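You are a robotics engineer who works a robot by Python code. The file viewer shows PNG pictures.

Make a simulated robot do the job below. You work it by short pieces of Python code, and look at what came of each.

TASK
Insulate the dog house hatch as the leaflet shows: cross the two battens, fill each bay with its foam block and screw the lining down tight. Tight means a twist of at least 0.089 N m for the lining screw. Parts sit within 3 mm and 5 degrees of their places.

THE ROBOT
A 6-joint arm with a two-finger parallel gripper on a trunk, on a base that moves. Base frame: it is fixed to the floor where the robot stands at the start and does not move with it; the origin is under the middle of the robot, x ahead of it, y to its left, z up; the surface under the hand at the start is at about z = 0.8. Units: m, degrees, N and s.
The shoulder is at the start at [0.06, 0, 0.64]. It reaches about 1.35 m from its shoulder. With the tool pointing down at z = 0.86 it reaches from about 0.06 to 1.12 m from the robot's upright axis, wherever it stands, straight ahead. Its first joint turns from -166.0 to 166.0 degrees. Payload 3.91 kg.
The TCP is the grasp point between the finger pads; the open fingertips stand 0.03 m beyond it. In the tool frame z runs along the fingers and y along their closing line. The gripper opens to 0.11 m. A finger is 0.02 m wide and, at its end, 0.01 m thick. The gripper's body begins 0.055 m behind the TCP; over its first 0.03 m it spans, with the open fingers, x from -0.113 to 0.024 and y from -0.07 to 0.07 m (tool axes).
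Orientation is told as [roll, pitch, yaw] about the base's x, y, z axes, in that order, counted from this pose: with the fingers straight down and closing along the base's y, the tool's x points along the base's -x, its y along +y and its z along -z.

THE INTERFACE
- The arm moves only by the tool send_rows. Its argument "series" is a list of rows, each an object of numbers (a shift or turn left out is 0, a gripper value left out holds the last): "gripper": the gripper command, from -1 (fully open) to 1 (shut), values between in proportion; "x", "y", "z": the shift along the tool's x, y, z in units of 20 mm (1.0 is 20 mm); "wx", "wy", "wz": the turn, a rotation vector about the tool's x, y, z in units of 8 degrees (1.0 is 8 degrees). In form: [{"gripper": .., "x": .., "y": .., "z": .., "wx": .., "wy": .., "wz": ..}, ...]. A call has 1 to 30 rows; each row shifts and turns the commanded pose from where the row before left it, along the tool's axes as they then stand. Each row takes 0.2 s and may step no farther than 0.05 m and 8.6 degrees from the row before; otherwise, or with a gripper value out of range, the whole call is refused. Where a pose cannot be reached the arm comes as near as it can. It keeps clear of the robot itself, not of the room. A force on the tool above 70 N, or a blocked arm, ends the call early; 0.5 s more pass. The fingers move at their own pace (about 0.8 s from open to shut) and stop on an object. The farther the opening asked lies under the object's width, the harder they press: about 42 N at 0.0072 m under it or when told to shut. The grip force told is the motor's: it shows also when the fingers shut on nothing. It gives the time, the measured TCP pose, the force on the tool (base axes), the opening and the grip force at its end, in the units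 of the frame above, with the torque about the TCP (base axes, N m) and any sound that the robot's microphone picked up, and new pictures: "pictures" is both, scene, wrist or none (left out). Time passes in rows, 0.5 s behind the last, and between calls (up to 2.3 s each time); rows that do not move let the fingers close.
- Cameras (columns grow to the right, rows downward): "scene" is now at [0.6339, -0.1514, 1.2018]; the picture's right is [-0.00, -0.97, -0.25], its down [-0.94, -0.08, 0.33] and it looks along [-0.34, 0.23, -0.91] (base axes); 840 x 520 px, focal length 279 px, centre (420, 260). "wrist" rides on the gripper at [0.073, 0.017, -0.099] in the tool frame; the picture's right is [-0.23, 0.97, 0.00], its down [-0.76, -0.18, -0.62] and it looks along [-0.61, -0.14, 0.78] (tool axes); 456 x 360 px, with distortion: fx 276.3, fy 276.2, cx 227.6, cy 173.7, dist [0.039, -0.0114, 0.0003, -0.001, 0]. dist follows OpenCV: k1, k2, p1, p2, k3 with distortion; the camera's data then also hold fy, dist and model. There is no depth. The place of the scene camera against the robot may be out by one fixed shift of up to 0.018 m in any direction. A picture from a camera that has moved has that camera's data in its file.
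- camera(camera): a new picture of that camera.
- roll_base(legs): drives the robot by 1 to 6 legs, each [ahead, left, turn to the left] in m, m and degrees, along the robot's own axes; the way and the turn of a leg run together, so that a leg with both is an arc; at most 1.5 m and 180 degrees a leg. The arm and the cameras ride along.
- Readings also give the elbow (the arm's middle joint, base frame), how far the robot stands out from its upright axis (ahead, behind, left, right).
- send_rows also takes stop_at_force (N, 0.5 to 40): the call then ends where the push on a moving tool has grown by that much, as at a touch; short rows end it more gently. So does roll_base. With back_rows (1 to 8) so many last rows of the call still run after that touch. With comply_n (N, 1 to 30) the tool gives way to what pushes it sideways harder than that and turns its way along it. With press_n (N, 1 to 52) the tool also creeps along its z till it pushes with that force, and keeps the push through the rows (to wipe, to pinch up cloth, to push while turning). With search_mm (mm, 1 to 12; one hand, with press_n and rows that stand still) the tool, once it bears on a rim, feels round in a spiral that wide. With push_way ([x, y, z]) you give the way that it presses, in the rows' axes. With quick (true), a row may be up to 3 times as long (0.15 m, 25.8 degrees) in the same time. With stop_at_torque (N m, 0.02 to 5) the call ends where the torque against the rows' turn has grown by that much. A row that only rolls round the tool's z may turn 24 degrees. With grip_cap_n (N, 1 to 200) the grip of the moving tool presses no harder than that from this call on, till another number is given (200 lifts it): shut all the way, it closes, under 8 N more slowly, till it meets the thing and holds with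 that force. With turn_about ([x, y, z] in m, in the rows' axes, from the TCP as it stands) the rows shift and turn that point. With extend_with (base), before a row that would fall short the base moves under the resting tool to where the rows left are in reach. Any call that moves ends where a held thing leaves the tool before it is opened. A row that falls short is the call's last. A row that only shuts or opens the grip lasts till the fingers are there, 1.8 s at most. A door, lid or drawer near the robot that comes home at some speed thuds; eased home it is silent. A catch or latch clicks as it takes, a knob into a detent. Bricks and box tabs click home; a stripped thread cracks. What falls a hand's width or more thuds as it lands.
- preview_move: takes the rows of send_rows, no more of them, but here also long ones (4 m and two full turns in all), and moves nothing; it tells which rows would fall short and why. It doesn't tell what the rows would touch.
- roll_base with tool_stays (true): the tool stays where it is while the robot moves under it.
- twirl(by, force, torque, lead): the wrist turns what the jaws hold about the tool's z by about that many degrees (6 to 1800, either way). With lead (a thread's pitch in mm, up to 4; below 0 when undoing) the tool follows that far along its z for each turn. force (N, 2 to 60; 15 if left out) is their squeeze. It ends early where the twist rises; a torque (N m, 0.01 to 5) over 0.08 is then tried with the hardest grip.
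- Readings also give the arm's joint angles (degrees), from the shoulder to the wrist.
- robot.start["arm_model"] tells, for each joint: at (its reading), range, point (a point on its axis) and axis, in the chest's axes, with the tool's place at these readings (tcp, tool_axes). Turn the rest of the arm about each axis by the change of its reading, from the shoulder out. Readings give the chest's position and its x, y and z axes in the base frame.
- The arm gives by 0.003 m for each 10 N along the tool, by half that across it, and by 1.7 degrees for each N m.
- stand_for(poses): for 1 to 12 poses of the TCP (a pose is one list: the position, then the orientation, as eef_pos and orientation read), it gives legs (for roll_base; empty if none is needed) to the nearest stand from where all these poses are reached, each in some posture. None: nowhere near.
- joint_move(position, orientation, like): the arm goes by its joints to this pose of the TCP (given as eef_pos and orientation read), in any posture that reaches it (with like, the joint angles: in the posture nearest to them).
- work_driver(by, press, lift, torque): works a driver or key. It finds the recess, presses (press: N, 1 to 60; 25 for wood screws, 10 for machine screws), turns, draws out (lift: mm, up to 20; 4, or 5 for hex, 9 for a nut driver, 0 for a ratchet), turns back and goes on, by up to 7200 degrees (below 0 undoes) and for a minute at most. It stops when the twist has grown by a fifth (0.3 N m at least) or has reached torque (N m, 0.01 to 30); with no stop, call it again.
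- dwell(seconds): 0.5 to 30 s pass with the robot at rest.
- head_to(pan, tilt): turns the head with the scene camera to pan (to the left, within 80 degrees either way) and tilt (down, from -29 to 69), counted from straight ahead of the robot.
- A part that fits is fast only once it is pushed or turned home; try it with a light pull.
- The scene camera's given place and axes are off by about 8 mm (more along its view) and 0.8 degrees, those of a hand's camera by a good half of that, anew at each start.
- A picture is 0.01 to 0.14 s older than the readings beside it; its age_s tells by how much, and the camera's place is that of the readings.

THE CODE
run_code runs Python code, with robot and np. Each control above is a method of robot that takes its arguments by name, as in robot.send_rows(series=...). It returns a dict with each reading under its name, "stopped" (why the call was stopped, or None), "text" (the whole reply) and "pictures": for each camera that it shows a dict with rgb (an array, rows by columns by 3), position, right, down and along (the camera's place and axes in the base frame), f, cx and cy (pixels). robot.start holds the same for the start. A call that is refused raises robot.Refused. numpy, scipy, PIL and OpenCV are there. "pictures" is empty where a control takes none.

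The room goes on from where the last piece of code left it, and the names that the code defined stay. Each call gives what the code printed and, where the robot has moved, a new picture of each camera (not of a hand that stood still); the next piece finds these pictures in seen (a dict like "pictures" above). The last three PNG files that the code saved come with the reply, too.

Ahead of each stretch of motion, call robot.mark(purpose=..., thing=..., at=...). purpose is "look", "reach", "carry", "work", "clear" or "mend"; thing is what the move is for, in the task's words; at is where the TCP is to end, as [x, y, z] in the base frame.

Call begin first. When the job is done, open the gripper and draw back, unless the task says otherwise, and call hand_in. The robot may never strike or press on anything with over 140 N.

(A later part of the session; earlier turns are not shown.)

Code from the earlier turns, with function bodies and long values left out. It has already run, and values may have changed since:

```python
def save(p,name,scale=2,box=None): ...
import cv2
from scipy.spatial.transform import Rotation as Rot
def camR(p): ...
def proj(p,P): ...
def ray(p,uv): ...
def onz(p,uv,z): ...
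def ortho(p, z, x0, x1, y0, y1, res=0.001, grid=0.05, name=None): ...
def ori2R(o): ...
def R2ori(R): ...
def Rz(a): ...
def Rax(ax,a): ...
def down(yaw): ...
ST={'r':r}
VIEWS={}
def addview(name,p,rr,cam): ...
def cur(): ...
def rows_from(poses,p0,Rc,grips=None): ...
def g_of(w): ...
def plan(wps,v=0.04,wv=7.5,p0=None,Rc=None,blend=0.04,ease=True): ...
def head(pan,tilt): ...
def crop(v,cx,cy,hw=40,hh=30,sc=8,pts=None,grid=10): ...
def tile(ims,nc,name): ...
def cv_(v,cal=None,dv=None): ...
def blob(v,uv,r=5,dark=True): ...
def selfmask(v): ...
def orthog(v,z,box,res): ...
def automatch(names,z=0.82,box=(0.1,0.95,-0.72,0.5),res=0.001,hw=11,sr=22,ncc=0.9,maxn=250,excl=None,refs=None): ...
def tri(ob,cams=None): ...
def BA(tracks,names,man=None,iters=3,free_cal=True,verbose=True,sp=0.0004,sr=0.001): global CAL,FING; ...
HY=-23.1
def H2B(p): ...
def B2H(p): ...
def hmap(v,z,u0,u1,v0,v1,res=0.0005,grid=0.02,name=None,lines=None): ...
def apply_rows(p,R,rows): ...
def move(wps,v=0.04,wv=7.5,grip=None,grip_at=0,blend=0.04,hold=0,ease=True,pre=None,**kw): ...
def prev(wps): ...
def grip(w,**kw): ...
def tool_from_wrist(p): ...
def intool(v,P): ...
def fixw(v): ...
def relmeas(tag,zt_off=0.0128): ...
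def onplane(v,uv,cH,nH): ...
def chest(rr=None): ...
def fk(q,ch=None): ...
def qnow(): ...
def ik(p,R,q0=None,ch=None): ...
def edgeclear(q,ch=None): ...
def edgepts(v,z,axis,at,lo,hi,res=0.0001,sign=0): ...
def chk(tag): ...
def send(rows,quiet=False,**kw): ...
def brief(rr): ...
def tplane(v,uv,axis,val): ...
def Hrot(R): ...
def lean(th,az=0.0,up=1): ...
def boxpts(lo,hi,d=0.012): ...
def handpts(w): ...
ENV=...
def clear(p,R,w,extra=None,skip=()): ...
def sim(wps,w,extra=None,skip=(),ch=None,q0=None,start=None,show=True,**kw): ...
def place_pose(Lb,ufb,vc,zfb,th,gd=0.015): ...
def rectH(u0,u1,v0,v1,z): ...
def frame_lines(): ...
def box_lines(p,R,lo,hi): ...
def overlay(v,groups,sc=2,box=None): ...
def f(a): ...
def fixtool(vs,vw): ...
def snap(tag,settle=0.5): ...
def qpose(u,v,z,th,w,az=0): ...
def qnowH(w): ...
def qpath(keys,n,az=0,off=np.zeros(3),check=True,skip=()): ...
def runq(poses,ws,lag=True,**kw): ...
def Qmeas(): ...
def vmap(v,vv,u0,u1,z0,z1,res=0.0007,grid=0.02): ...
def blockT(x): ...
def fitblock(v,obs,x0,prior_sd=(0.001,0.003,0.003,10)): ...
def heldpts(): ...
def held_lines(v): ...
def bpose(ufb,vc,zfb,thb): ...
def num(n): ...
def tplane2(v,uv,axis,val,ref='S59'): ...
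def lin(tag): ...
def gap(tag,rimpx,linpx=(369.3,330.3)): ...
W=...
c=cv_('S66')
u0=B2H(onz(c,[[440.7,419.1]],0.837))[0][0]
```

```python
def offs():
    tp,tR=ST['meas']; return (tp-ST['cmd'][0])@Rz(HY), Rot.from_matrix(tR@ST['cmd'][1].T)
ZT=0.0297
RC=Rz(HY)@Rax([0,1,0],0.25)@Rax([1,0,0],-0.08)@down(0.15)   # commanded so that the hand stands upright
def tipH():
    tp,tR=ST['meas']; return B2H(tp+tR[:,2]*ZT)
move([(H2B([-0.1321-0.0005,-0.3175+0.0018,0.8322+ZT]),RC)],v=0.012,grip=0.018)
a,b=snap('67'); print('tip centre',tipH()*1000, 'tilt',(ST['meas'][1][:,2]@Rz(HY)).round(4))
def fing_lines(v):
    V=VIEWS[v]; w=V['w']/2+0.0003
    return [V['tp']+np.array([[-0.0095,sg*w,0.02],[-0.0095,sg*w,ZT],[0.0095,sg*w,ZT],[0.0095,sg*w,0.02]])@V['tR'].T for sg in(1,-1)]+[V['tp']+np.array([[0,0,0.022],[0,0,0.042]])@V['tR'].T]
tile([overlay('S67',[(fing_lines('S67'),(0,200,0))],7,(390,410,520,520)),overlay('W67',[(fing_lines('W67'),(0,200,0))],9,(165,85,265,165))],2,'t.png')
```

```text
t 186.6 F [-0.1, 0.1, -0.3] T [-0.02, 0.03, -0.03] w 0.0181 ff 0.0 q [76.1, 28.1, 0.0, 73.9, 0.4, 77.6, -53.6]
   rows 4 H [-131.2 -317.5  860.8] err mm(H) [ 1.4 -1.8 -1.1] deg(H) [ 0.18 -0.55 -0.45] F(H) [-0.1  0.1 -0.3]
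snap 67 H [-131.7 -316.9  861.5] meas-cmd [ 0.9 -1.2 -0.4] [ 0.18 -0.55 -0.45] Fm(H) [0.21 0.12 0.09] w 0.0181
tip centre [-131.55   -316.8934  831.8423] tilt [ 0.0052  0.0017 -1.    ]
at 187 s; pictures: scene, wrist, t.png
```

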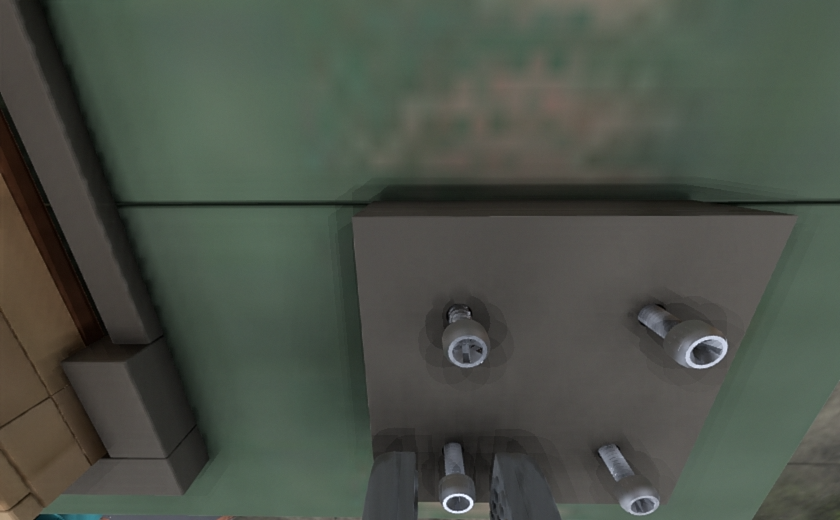

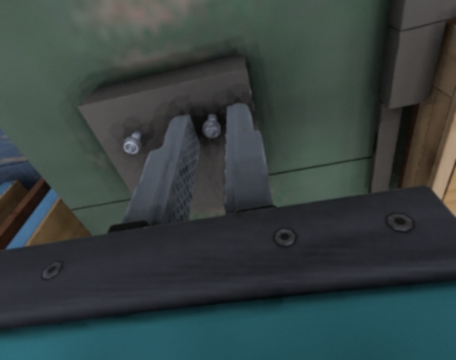

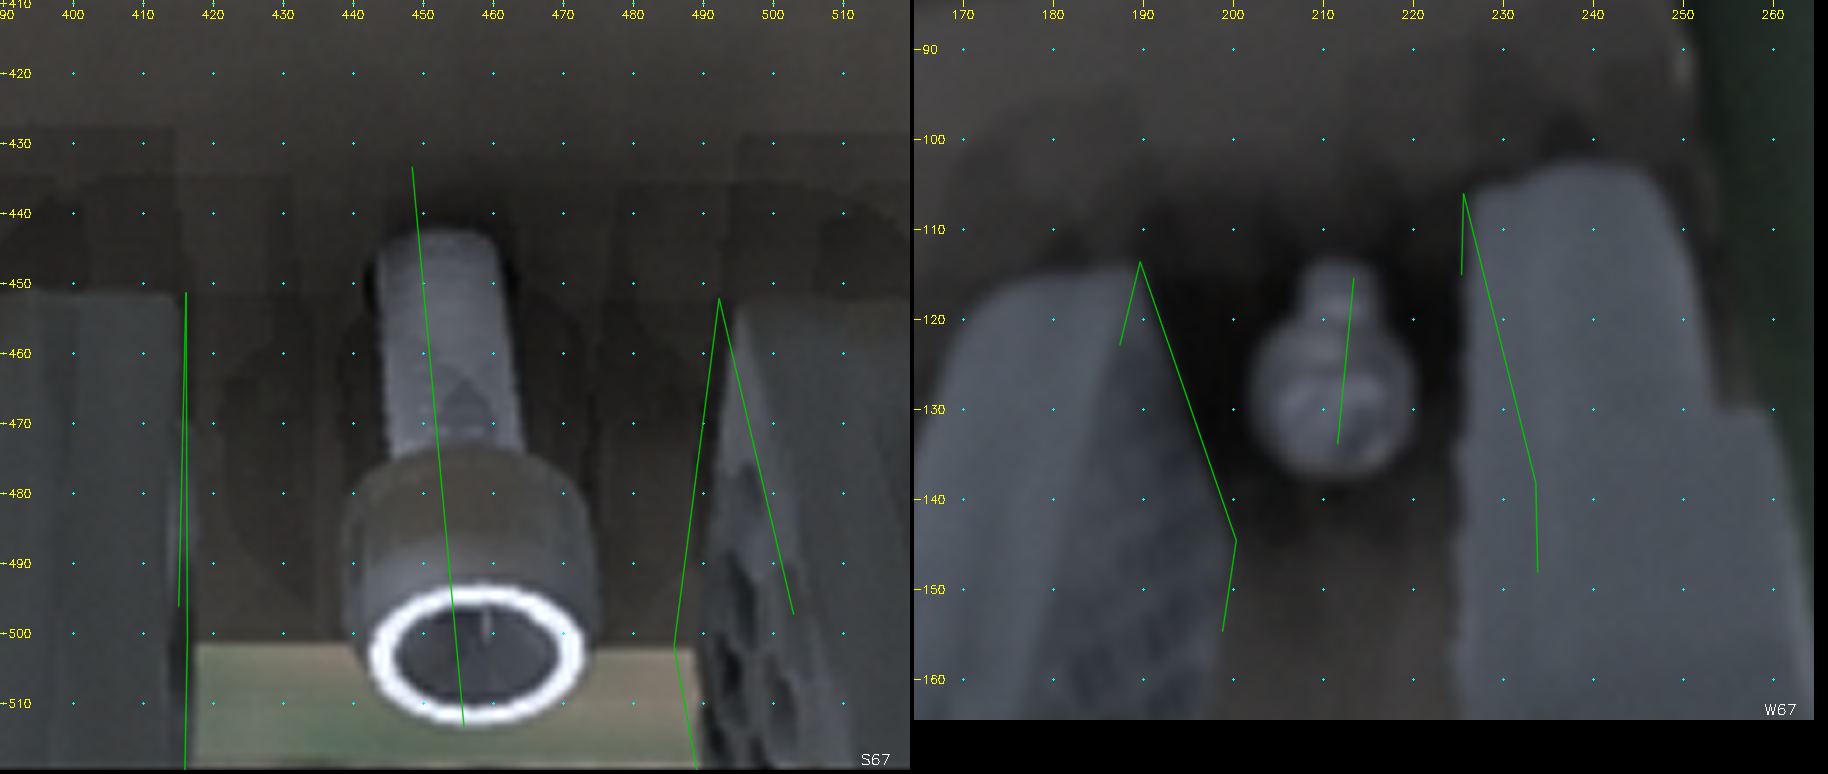

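```python
import inspect
print(list(VIEWS.keys()))
import os,glob
print(os.getcwd()); print(sorted(glob.glob('*.png'),key=os.path.getmtime)[-60:])
from PIL import Image
Image.fromarray(VIEWS['S67']['rgb']).resize((1680,1040),Image.BICUBIC).save('s67.png')
Image.fromarray(VIEWS['W67']['rgb']).resize((1368,1080),Image.BICUBIC).save('w67.png')
```

```text
['S0', 'W0', 'S1', 'S2', 'S3', 'S4', 'W4', 'S5', 'W5', 'S5g', 'W5g', 'S6', 'W6', 'S6b', 'W6b', 'S7', 'W7', 'S8', 'W8', 'S9', 'W9', 'S10', 'W10', 'S11', 'W11', 'S12', 'W12', 'S13', 'W13', 'S14', 'W14', 'S14g', 'W14g', 'S15', 'W15', 'S16', 'W16', 'S17', 'W17', 'S18', 'W18', 'S19', 'W19', 'S20', 'W20', 'S21', 'W21', 'S22', 'W22', 'S23', 'W23', 'S24', 'W24', 'S25', 'W25', 'S26', 'W26', 'S27', 'W27', 'S28', 'W28', 'S29', 'W29', 'S30', 'W30', 'S31', 'W31', 'S32', 'W32', 'S33', 'W33', 'S34', 'W34', 'S35', 'W35', 'S36', 'W36', 'S37', 'W37', 'S38', 'W38', 'S39', 'W39', 'S40', 'W40', 'S41', 'W41', 'S42', 'W42', 'S43', 'W43', 'S44', 'W44', 'S45', 'W45', 'S46', 'W46', 'S47', 'W47', 'S48', 'W48', 'S49', 'W49', 'S50', 'W50', 'S51', 'W51', 'S52', 'W52', 'S53', 'W53', 'S54', 'W54', 'S55', 'W55', 'S56', 'W56', 'S57', 'W57', 'S58', 'W58', 'S59', 'W59', 'S60', 'W60', 'S61', 'W61', 'S62', 'W62', 'S63', 'W63', 'S64', 'W64', 'S65', 'W65', 'S66', 'W66', 'S67', 'W67']
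/workdir/runs/start0
['s0.png', 'w0.png', 'o2.png', 's1.png', 'leaf.png', 'o1.png', 's2.png', 's3.png', 'h0.png', 'h1.png', 't2.png', 'w.png', 's.png', 't.png']
at 187 s; pictures: s67.png, w67.png
```

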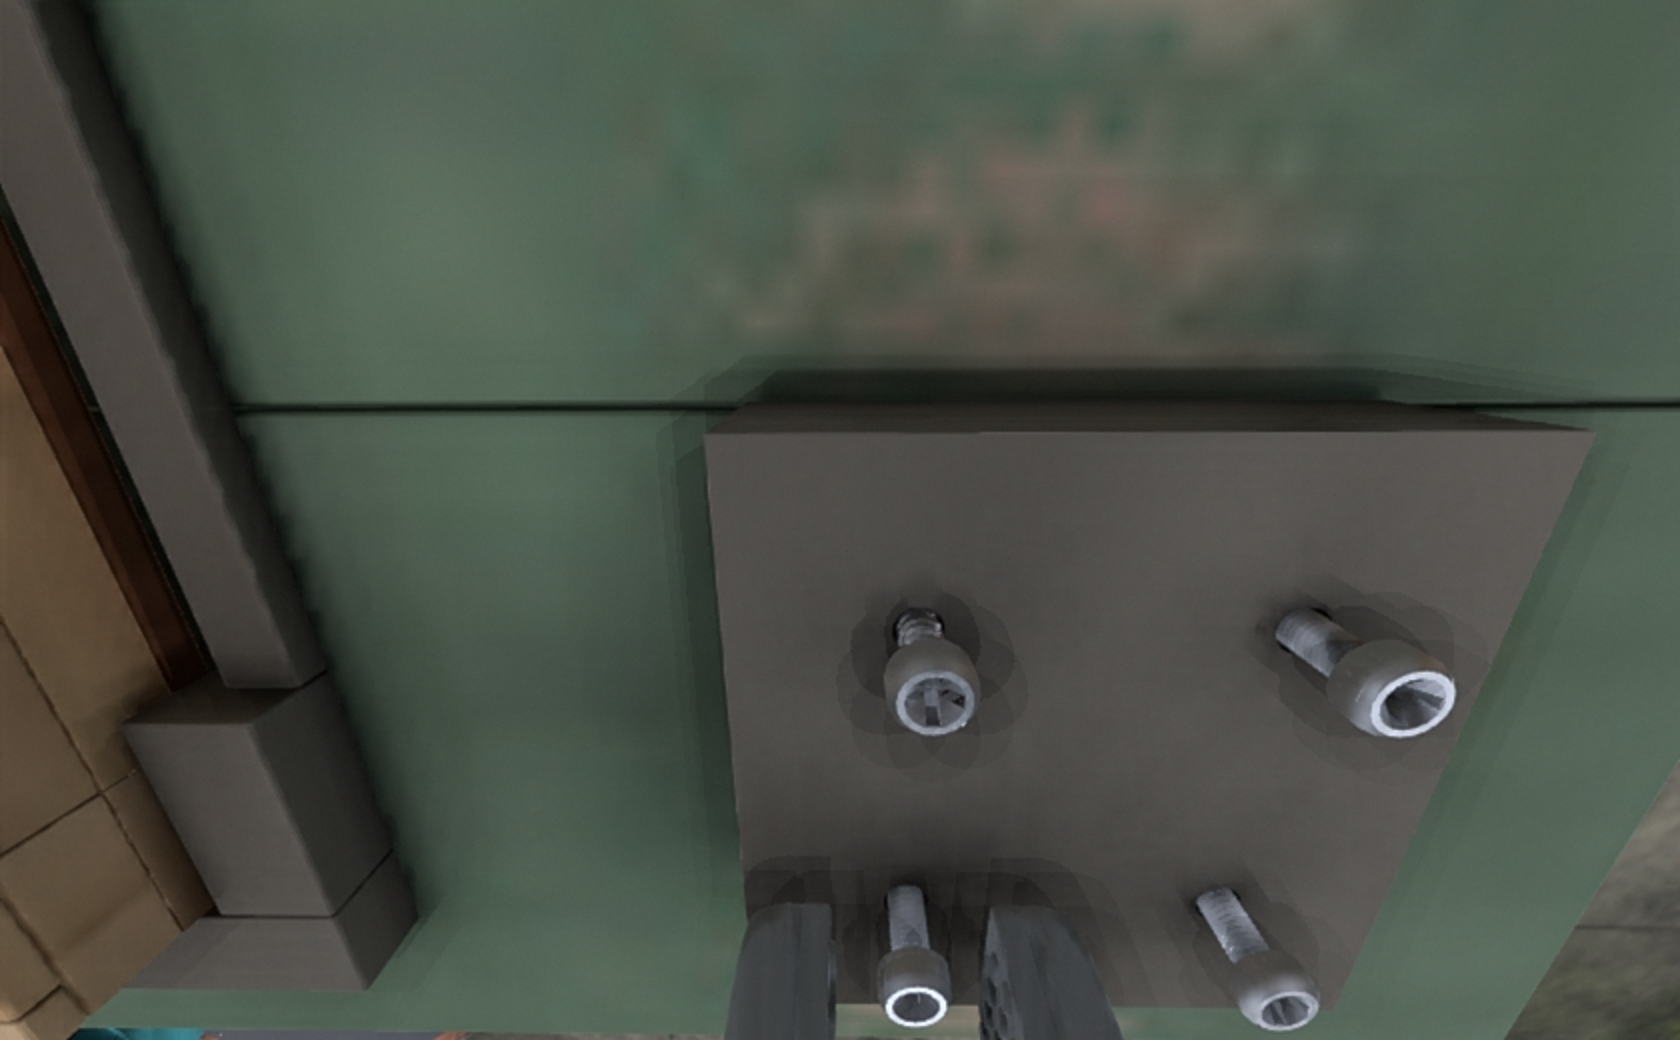

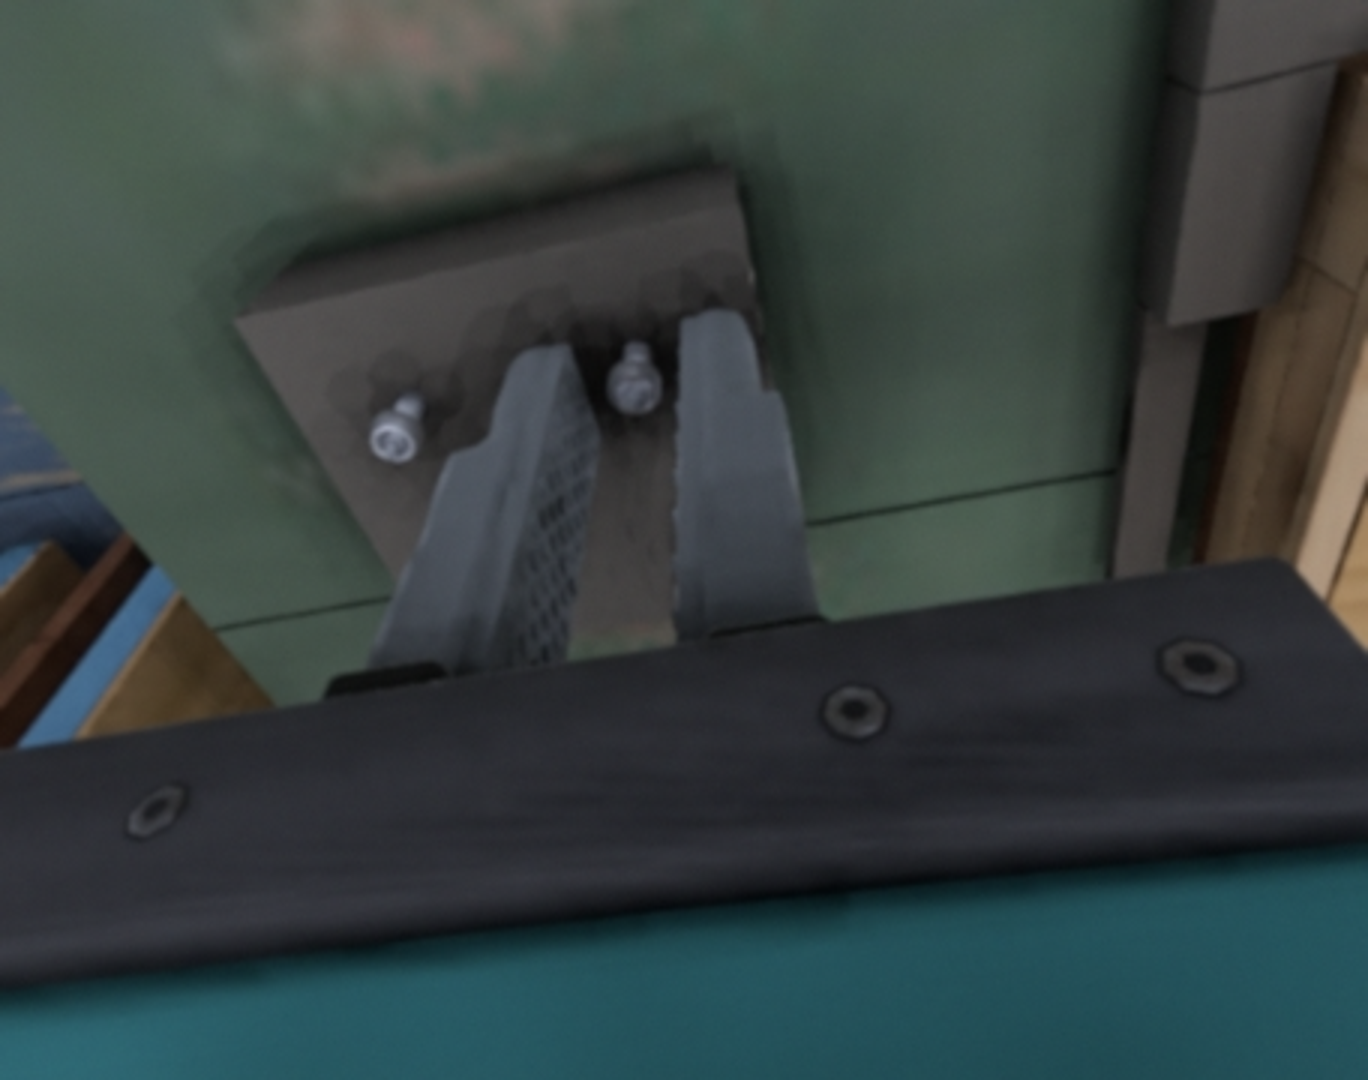

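View /workdir/runs/start0/leaf.png

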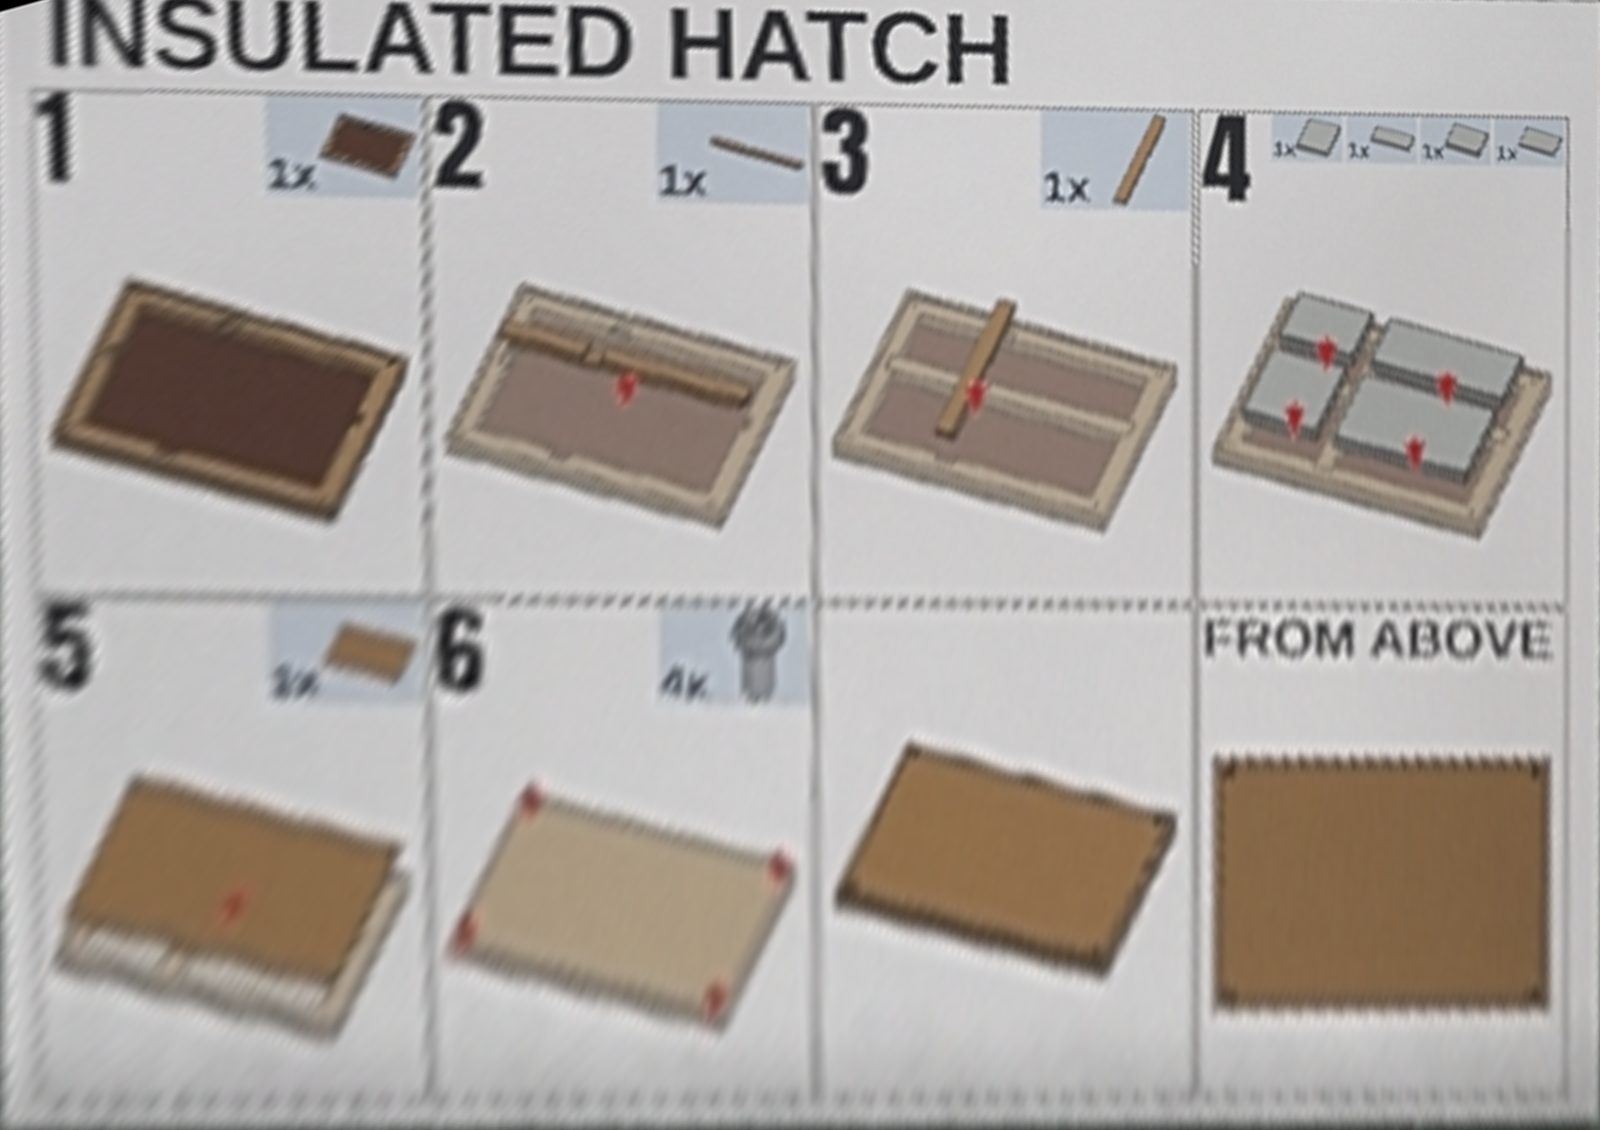

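```python
Image.fromarray(VIEWS['S2']['rgb']).resize((1680,1040),Image.BICUBIC).save('a.png')
Image.fromarray(VIEWS['S3']['rgb']).resize((1680,1040),Image.BICUBIC).save('b.png')
Image.fromarray(VIEWS['S0']['rgb']).resize((1680,1040),Image.BICUBIC).save('c.png')
```

```text
at 187 s; pictures: a.png, b.png, c.png
```

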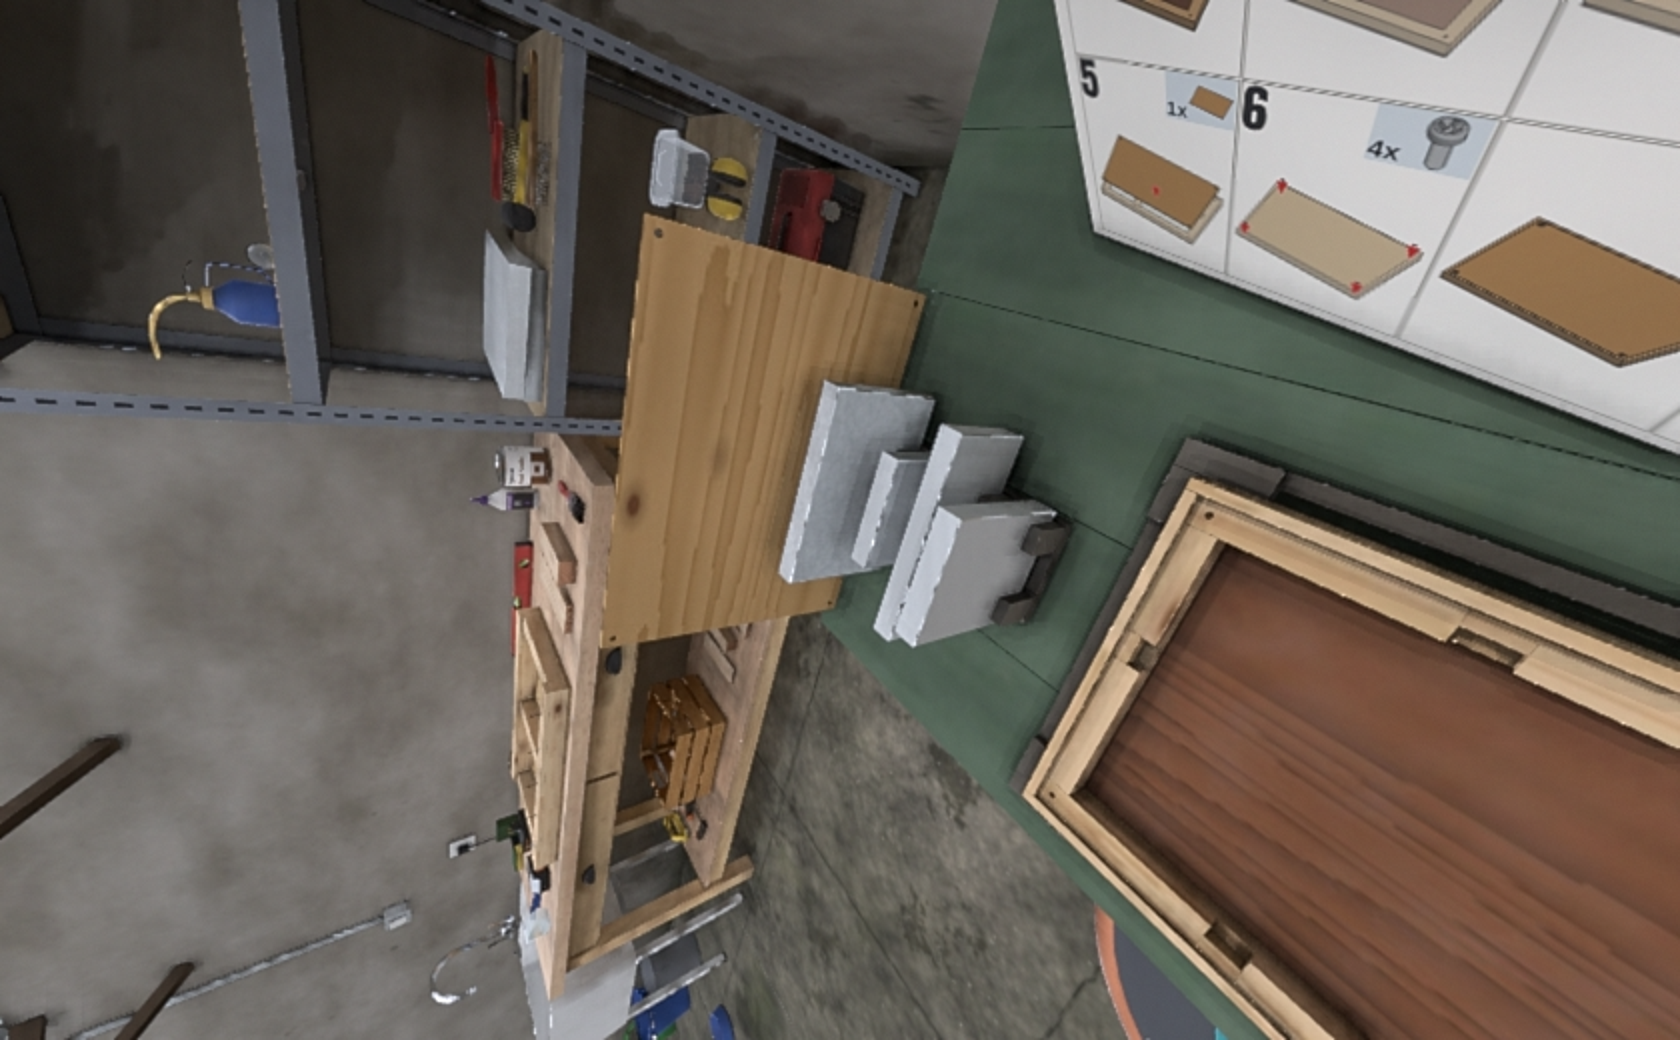

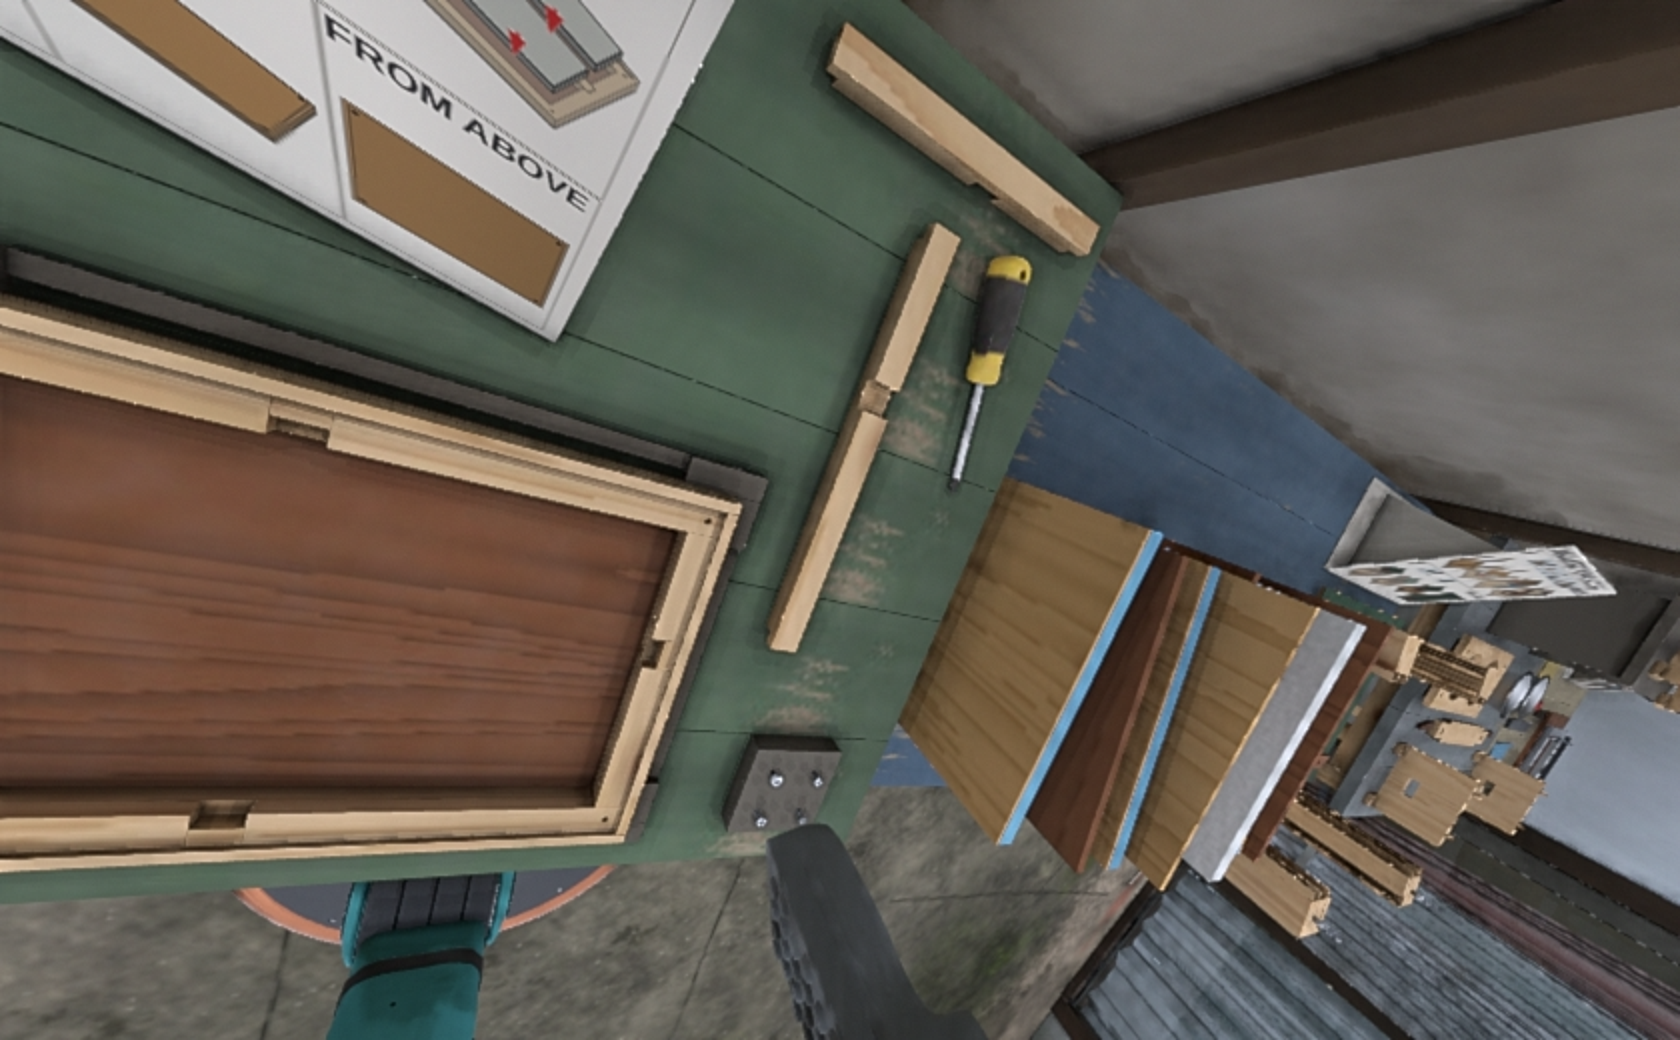

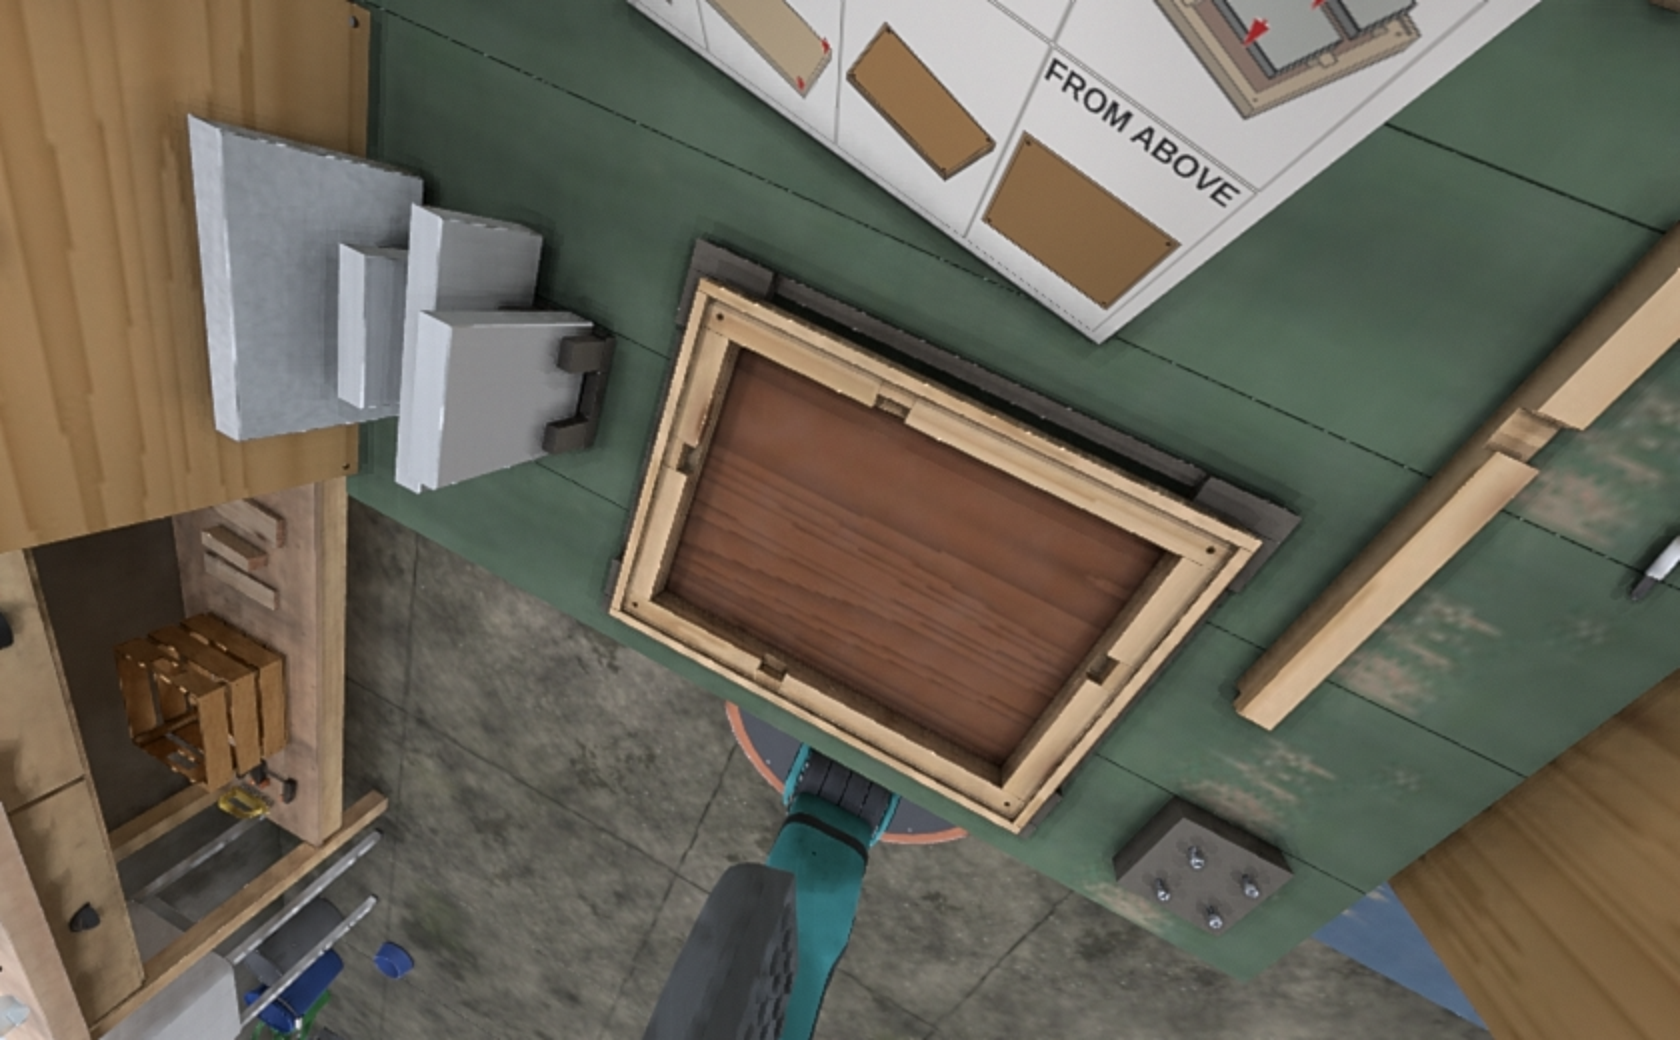

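```python
p0,Rc=ST['cmd']
tgt=p0+Rz(HY)@np.array([-0.0005,-0.0006,0.0004])
robot.mark(purpose='reach',thing='lining screw 1',at=[float(x) for x in tgt])
rows=rows_from([(tgt,Rc)],p0,Rc,[None])+[{'gripper':1.0}]
rr=send(rows,grip_cap_n=25)
print(rr['text'])
snap('68')
tile([crop('S68',458,480,60,40,7,grid=0),crop('W68',210,130,45,35,8,grid=0)],2,'t.png')
```

```text
t 188.1 F [0.4, -0.1, -0.2] T [0.04, 0.0, -0.03] w 0.0078 ff 28.9 q [76.0, 28.0, 0.0, 74.1, 0.1, 77.3, -53.5]
time: 188.1
eef_pos: [0.2095, -0.3132, 0.8619]
orientation: [-0.2, -0.2, -23.3]
ft_force: [0.4, -0.1, -0.2]
wrist_torque: [0.04, 0.0, -0.03]
gripper_width: 0.0078
finger_force: 28.9
joint angles: [76.0, 28.0, 0.0, 74.1, 0.1, 77.3, -53.5]
elbow: [0.0775, 0.2197, 1.1423]
joints allow a turn about the tool's z of: [220.0, -110.0]
robot x, y, heading: [-0.0502, 0.5353, -0.8]
stands out: [0.391, 0.305, 0.304, 0.92]
chest position: [0.0108, 0.5309, 0.6384]
chest axes: [[0.9999, -0.013, -0.0031], [0.013, 0.9999, 0.0053], [0.003, -0.0053, 1.0]]
head pan, tilt: [0.0, 20.0]
snap 68 H [-132.3 -317.2  861.2] meas-cmd [ 0.8 -0.9 -1.1] [-0.12 -0.45 -0.35] Fm(H) [-0.19 -0.1  -0.17] w 0.0078
at 189 s; pictures: scene, wrist, t.png
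```

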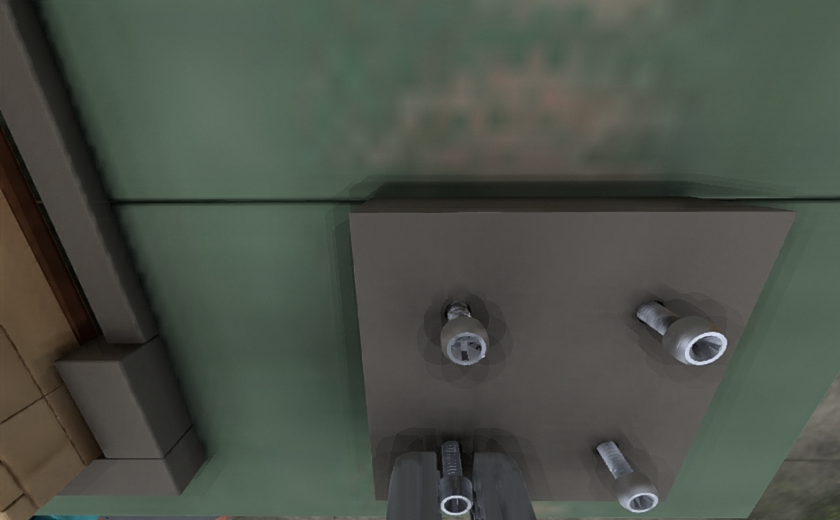

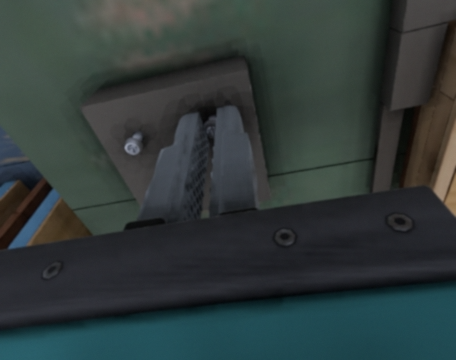

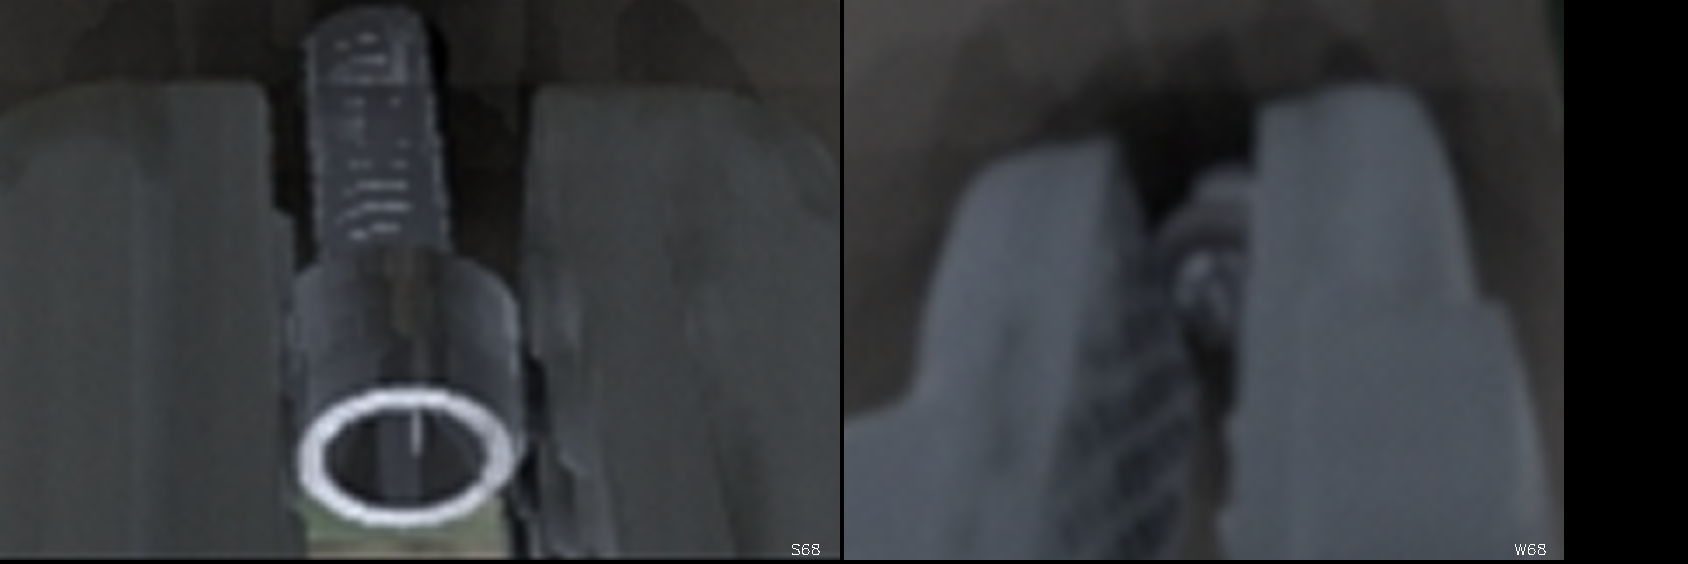

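```python
p0,Rc=ST['cmd']; h0=B2H(p0)
print(h0)
w1=(H2B([h0[0],h0[1],h0[2]+0.040]),Rc)
w2=(H2B([-0.1300-0.0008,-0.1808+0.0005,h0[2]+0.036]),Rc)
robot.mark(purpose='carry',thing='lining screw 1',at=[float(x) for x in H2B([-0.130,-0.1808,0.872])])
q=sim([w1,w2],0.008,v=0.03,blend=0.015)
rr=move([w1,w2],v=0.03,blend=0.015)
snap('69')
tile([crop('S69',456,440,70,80,6,grid=0),crop('W69',210,110,60,60,8,grid=0)],2,'t.png')
```

```text
[-0.1331 -0.3163  0.8623]
rows 8 max joint step 3.3 q end [ 70.  17.  87.  -0.  76. -47.] min|q5| 76.0 edge 0.282 [((22.7, 0.36), ('finger', 'screws'))]
t 190.5 F [0.4, 1.0, -0.1] T [0.0, 0.0, -0.01] w 0.0078 ff 29.2 q [69.8, 17.0, 0.0, 86.8, 0.0, 75.6, -47.2]
   rows 8 H [-128.8 -180.1  898.4] err mm(H) [2.  0.2 0.1] deg(H) [-0.22 -0.35 -0.25] F(H) [-0.   1.1 -0.1]
snap 69 H [-129.9 -180.1  898.2] meas-cmd [ 0.9  0.2 -0.1] [-0.12 -0.35 -0.35] Fm(H) [-0.21 -0.06 -0.18] w 0.0078
at 191 s; pictures: scene, wrist, t.png
```

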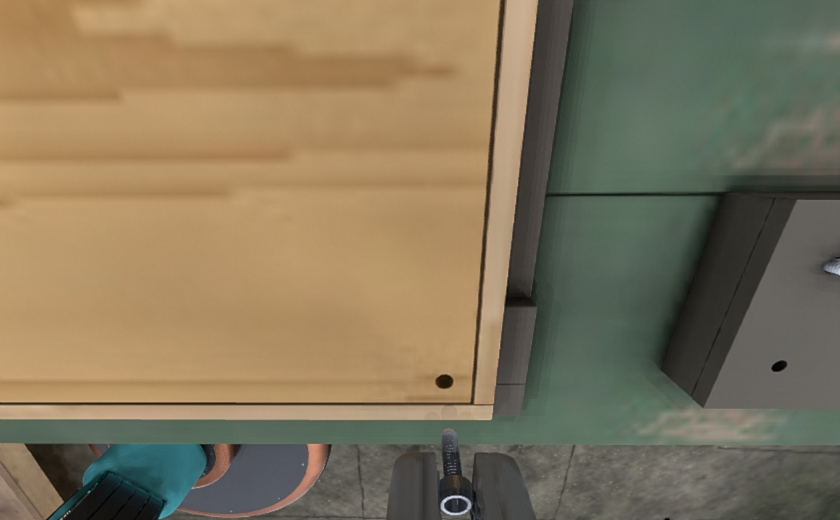

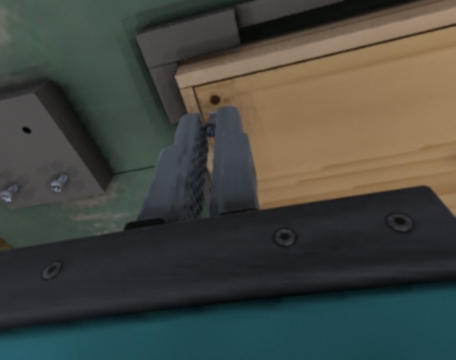

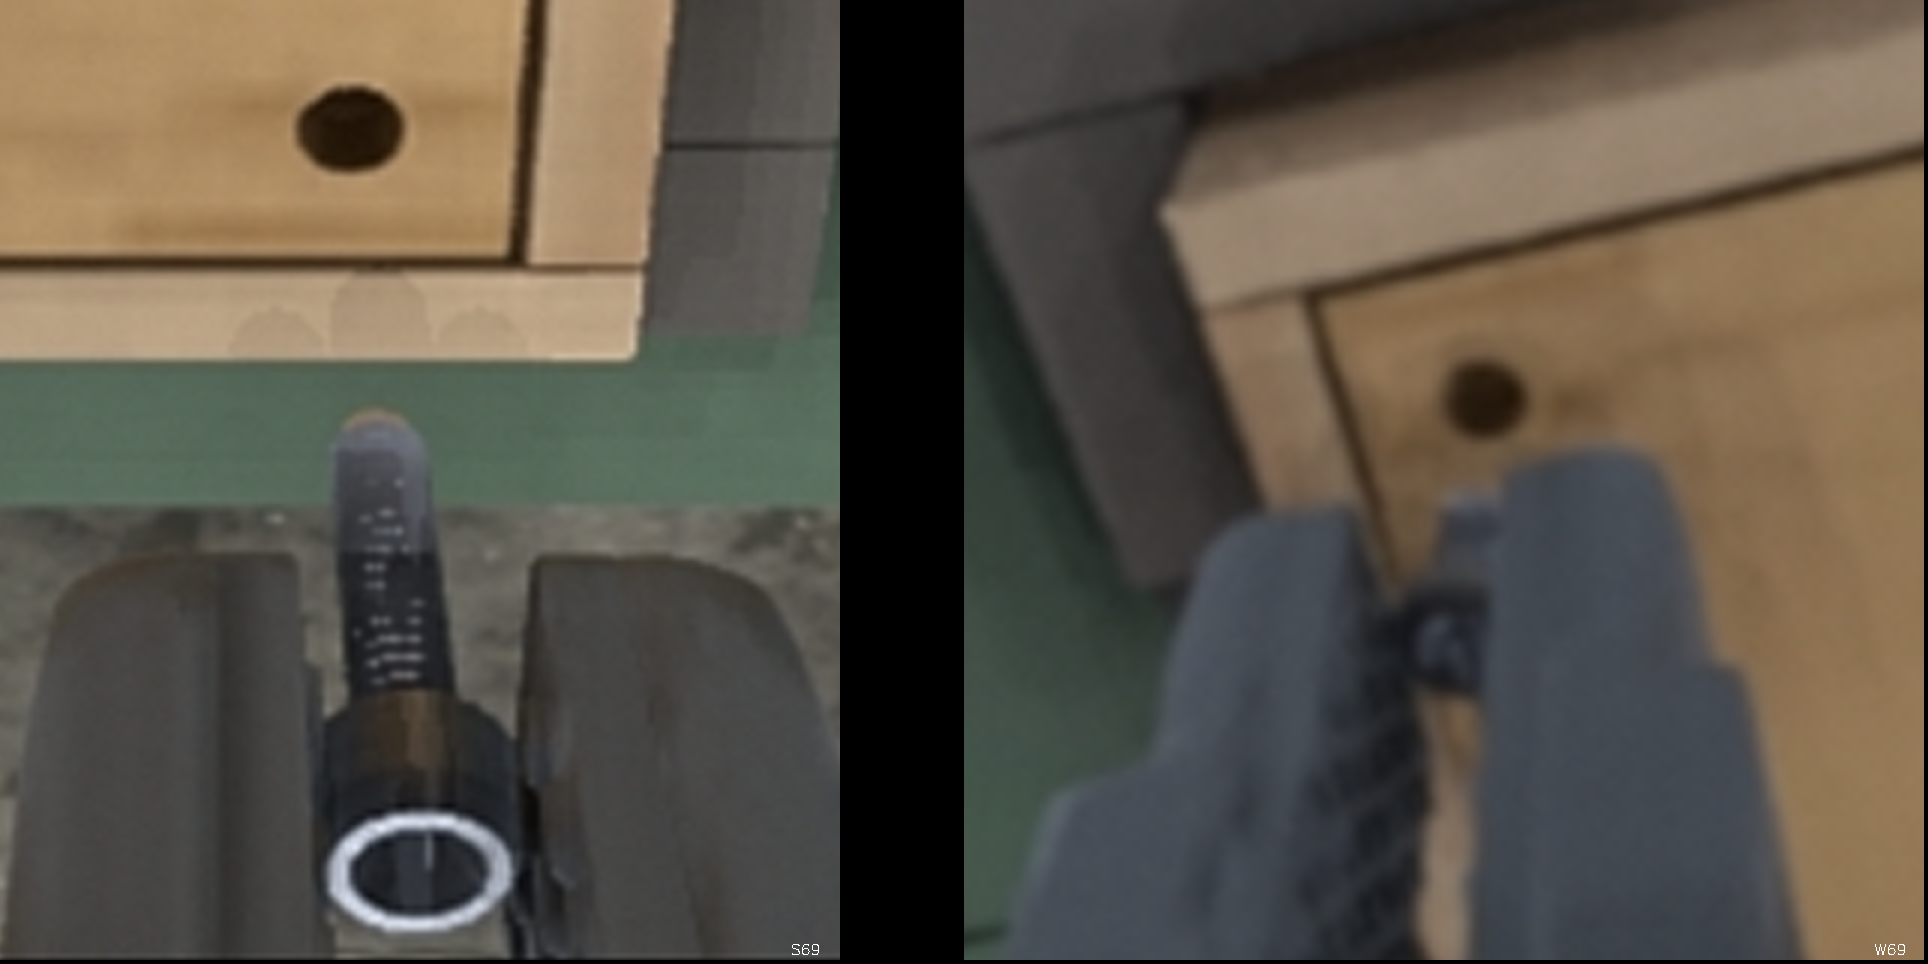

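```python
def holefit(v,uv,z=0.835,r=14):
    # sub-pixel outline of a dark hole, mapped on plane z, circle fit
    g=cv2.cvtColor(VIEWS[v]['rgb'],cv2.COLOR_RGB2GRAY).astype(np.float32)
    from scipy.ndimage import map_coordinates
    u,w=blob(v,uv,r=r)
    pts=[]
    for a in np.linspace(0,2*np.pi,48,endpoint=False):
        t=np.linspace(0,r+4,120); xs=u+t*np.cos(a); ys=w+t*np.sin(a)
        pr=map_coordinates(g,[ys,xs],order=1); lo=pr[:10].mean(); gr=np.gradient(pr); k=np.argmax(gr)
        hi=pr[min(k+18,119)]; lo=pr[max(k-18,0)]; mid=(hi+lo)/2
        j=max(k-18,0)+np.argmax(pr[max(k-18,0):]>mid)
        f=(mid-pr[j-1])/(pr[j]-pr[j-1]+1e-9); tt=t[j-1]+f*(t[j]-t[j-1])
        pts.append([u+tt*np.cos(a),w+tt*np.sin(a)])
    P=np.array([B2H(p) for p in onz(cv_(v),np.array(pts),z)])[:,:2]*1000
    keep=np.ones(len(P),bool)
    for _ in range(4):
        A=np.c_[2*P[keep],np.ones(keep.sum())]; s=np.linalg.lstsq(A,(P[keep]**2).sum(1),rcond=None)[0]; c=s[:2]; R=np.sqrt(s[2]+c@c)
        e=np.abs(np.linalg.norm(P-c,axis=1)-R); keep=e<max(0.12,2.0*np.median(e))
    return c.round(2),round(2*R,2),round(float(np.sqrt((e[keep]**2).mean())),3),int(keep.sum()),(round(u,2),round(w,2))
print(holefit('S69',(444.5,381.5))); print(holefit('W69',(215,99.5),r=8))
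a=holefit('S69',(444.5,381.5))[-1]; b=holefit('W69',(215,99.5),r=8)[-1]
print(B2H(tri({'S69':a,'W69':b}))*1000)
for n in ('S69','W69'): print(n,intool(n,cv_(n)['position'])*1000)
```

```text
(array([-130.1 , -180.58]), np.float64(6.61), 0.042, 46, (np.float64(444.02), np.float64(381.11)))
(array([-129.82, -180.49]), np.float64(6.21), 0.047, 47, (np.float64(214.72), np.float64(99.66)))
[-129.8065 -180.4923  835.2403]
S69 [-77.3546   7.9324 -18.5874]
W69 [ 67.5449  24.3634 -98.748 ]
at 191 s; pictures: none, as the robot has not moved
```

```python
def screw_lines(top,d,rh=0.0044,hh=0.0043,rs=0.0025,L=0.014,rt=0.0034):
    d=d/np.linalg.norm(d); a=np.cross(d,[0,1,0]); a/=np.linalg.norm(a); b=np.cross(d,a); th=np.linspace(0,2*np.pi,25)[:,None]
    C=lambda s,r: top+d*s+r*(np.cos(th)*a+np.sin(th)*b)
    return [C(0,rt),C(hh,rh),C(hh+L,rs),np.array([top,top+d*(hh+L)])]
V=VIEWS['S69']; 
top_t=intool('S68',H2B([-0.1321,-0.3175,0.8371])); d_t=np.array([0,0,-1.])@VIEWS['S68']['tR']
print(top_t*1000,d_t)
top=V['tp']+V['tR']@top_t; d=V['tR']@d_t
ims=[overlay('S69',[(screw_lines(top,d),(255,0,0))],10,(420,420,490,520)),overlay('W69',[(screw_lines(top,d),(255,0,0))],14,(185,95,235,160))]
tile(ims,2,'t.png')
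```

```text
[-0.0893 -0.2039 24.1384] [0.0035 0.0035 1.    ]
at 191 s; pictures: t.png
```

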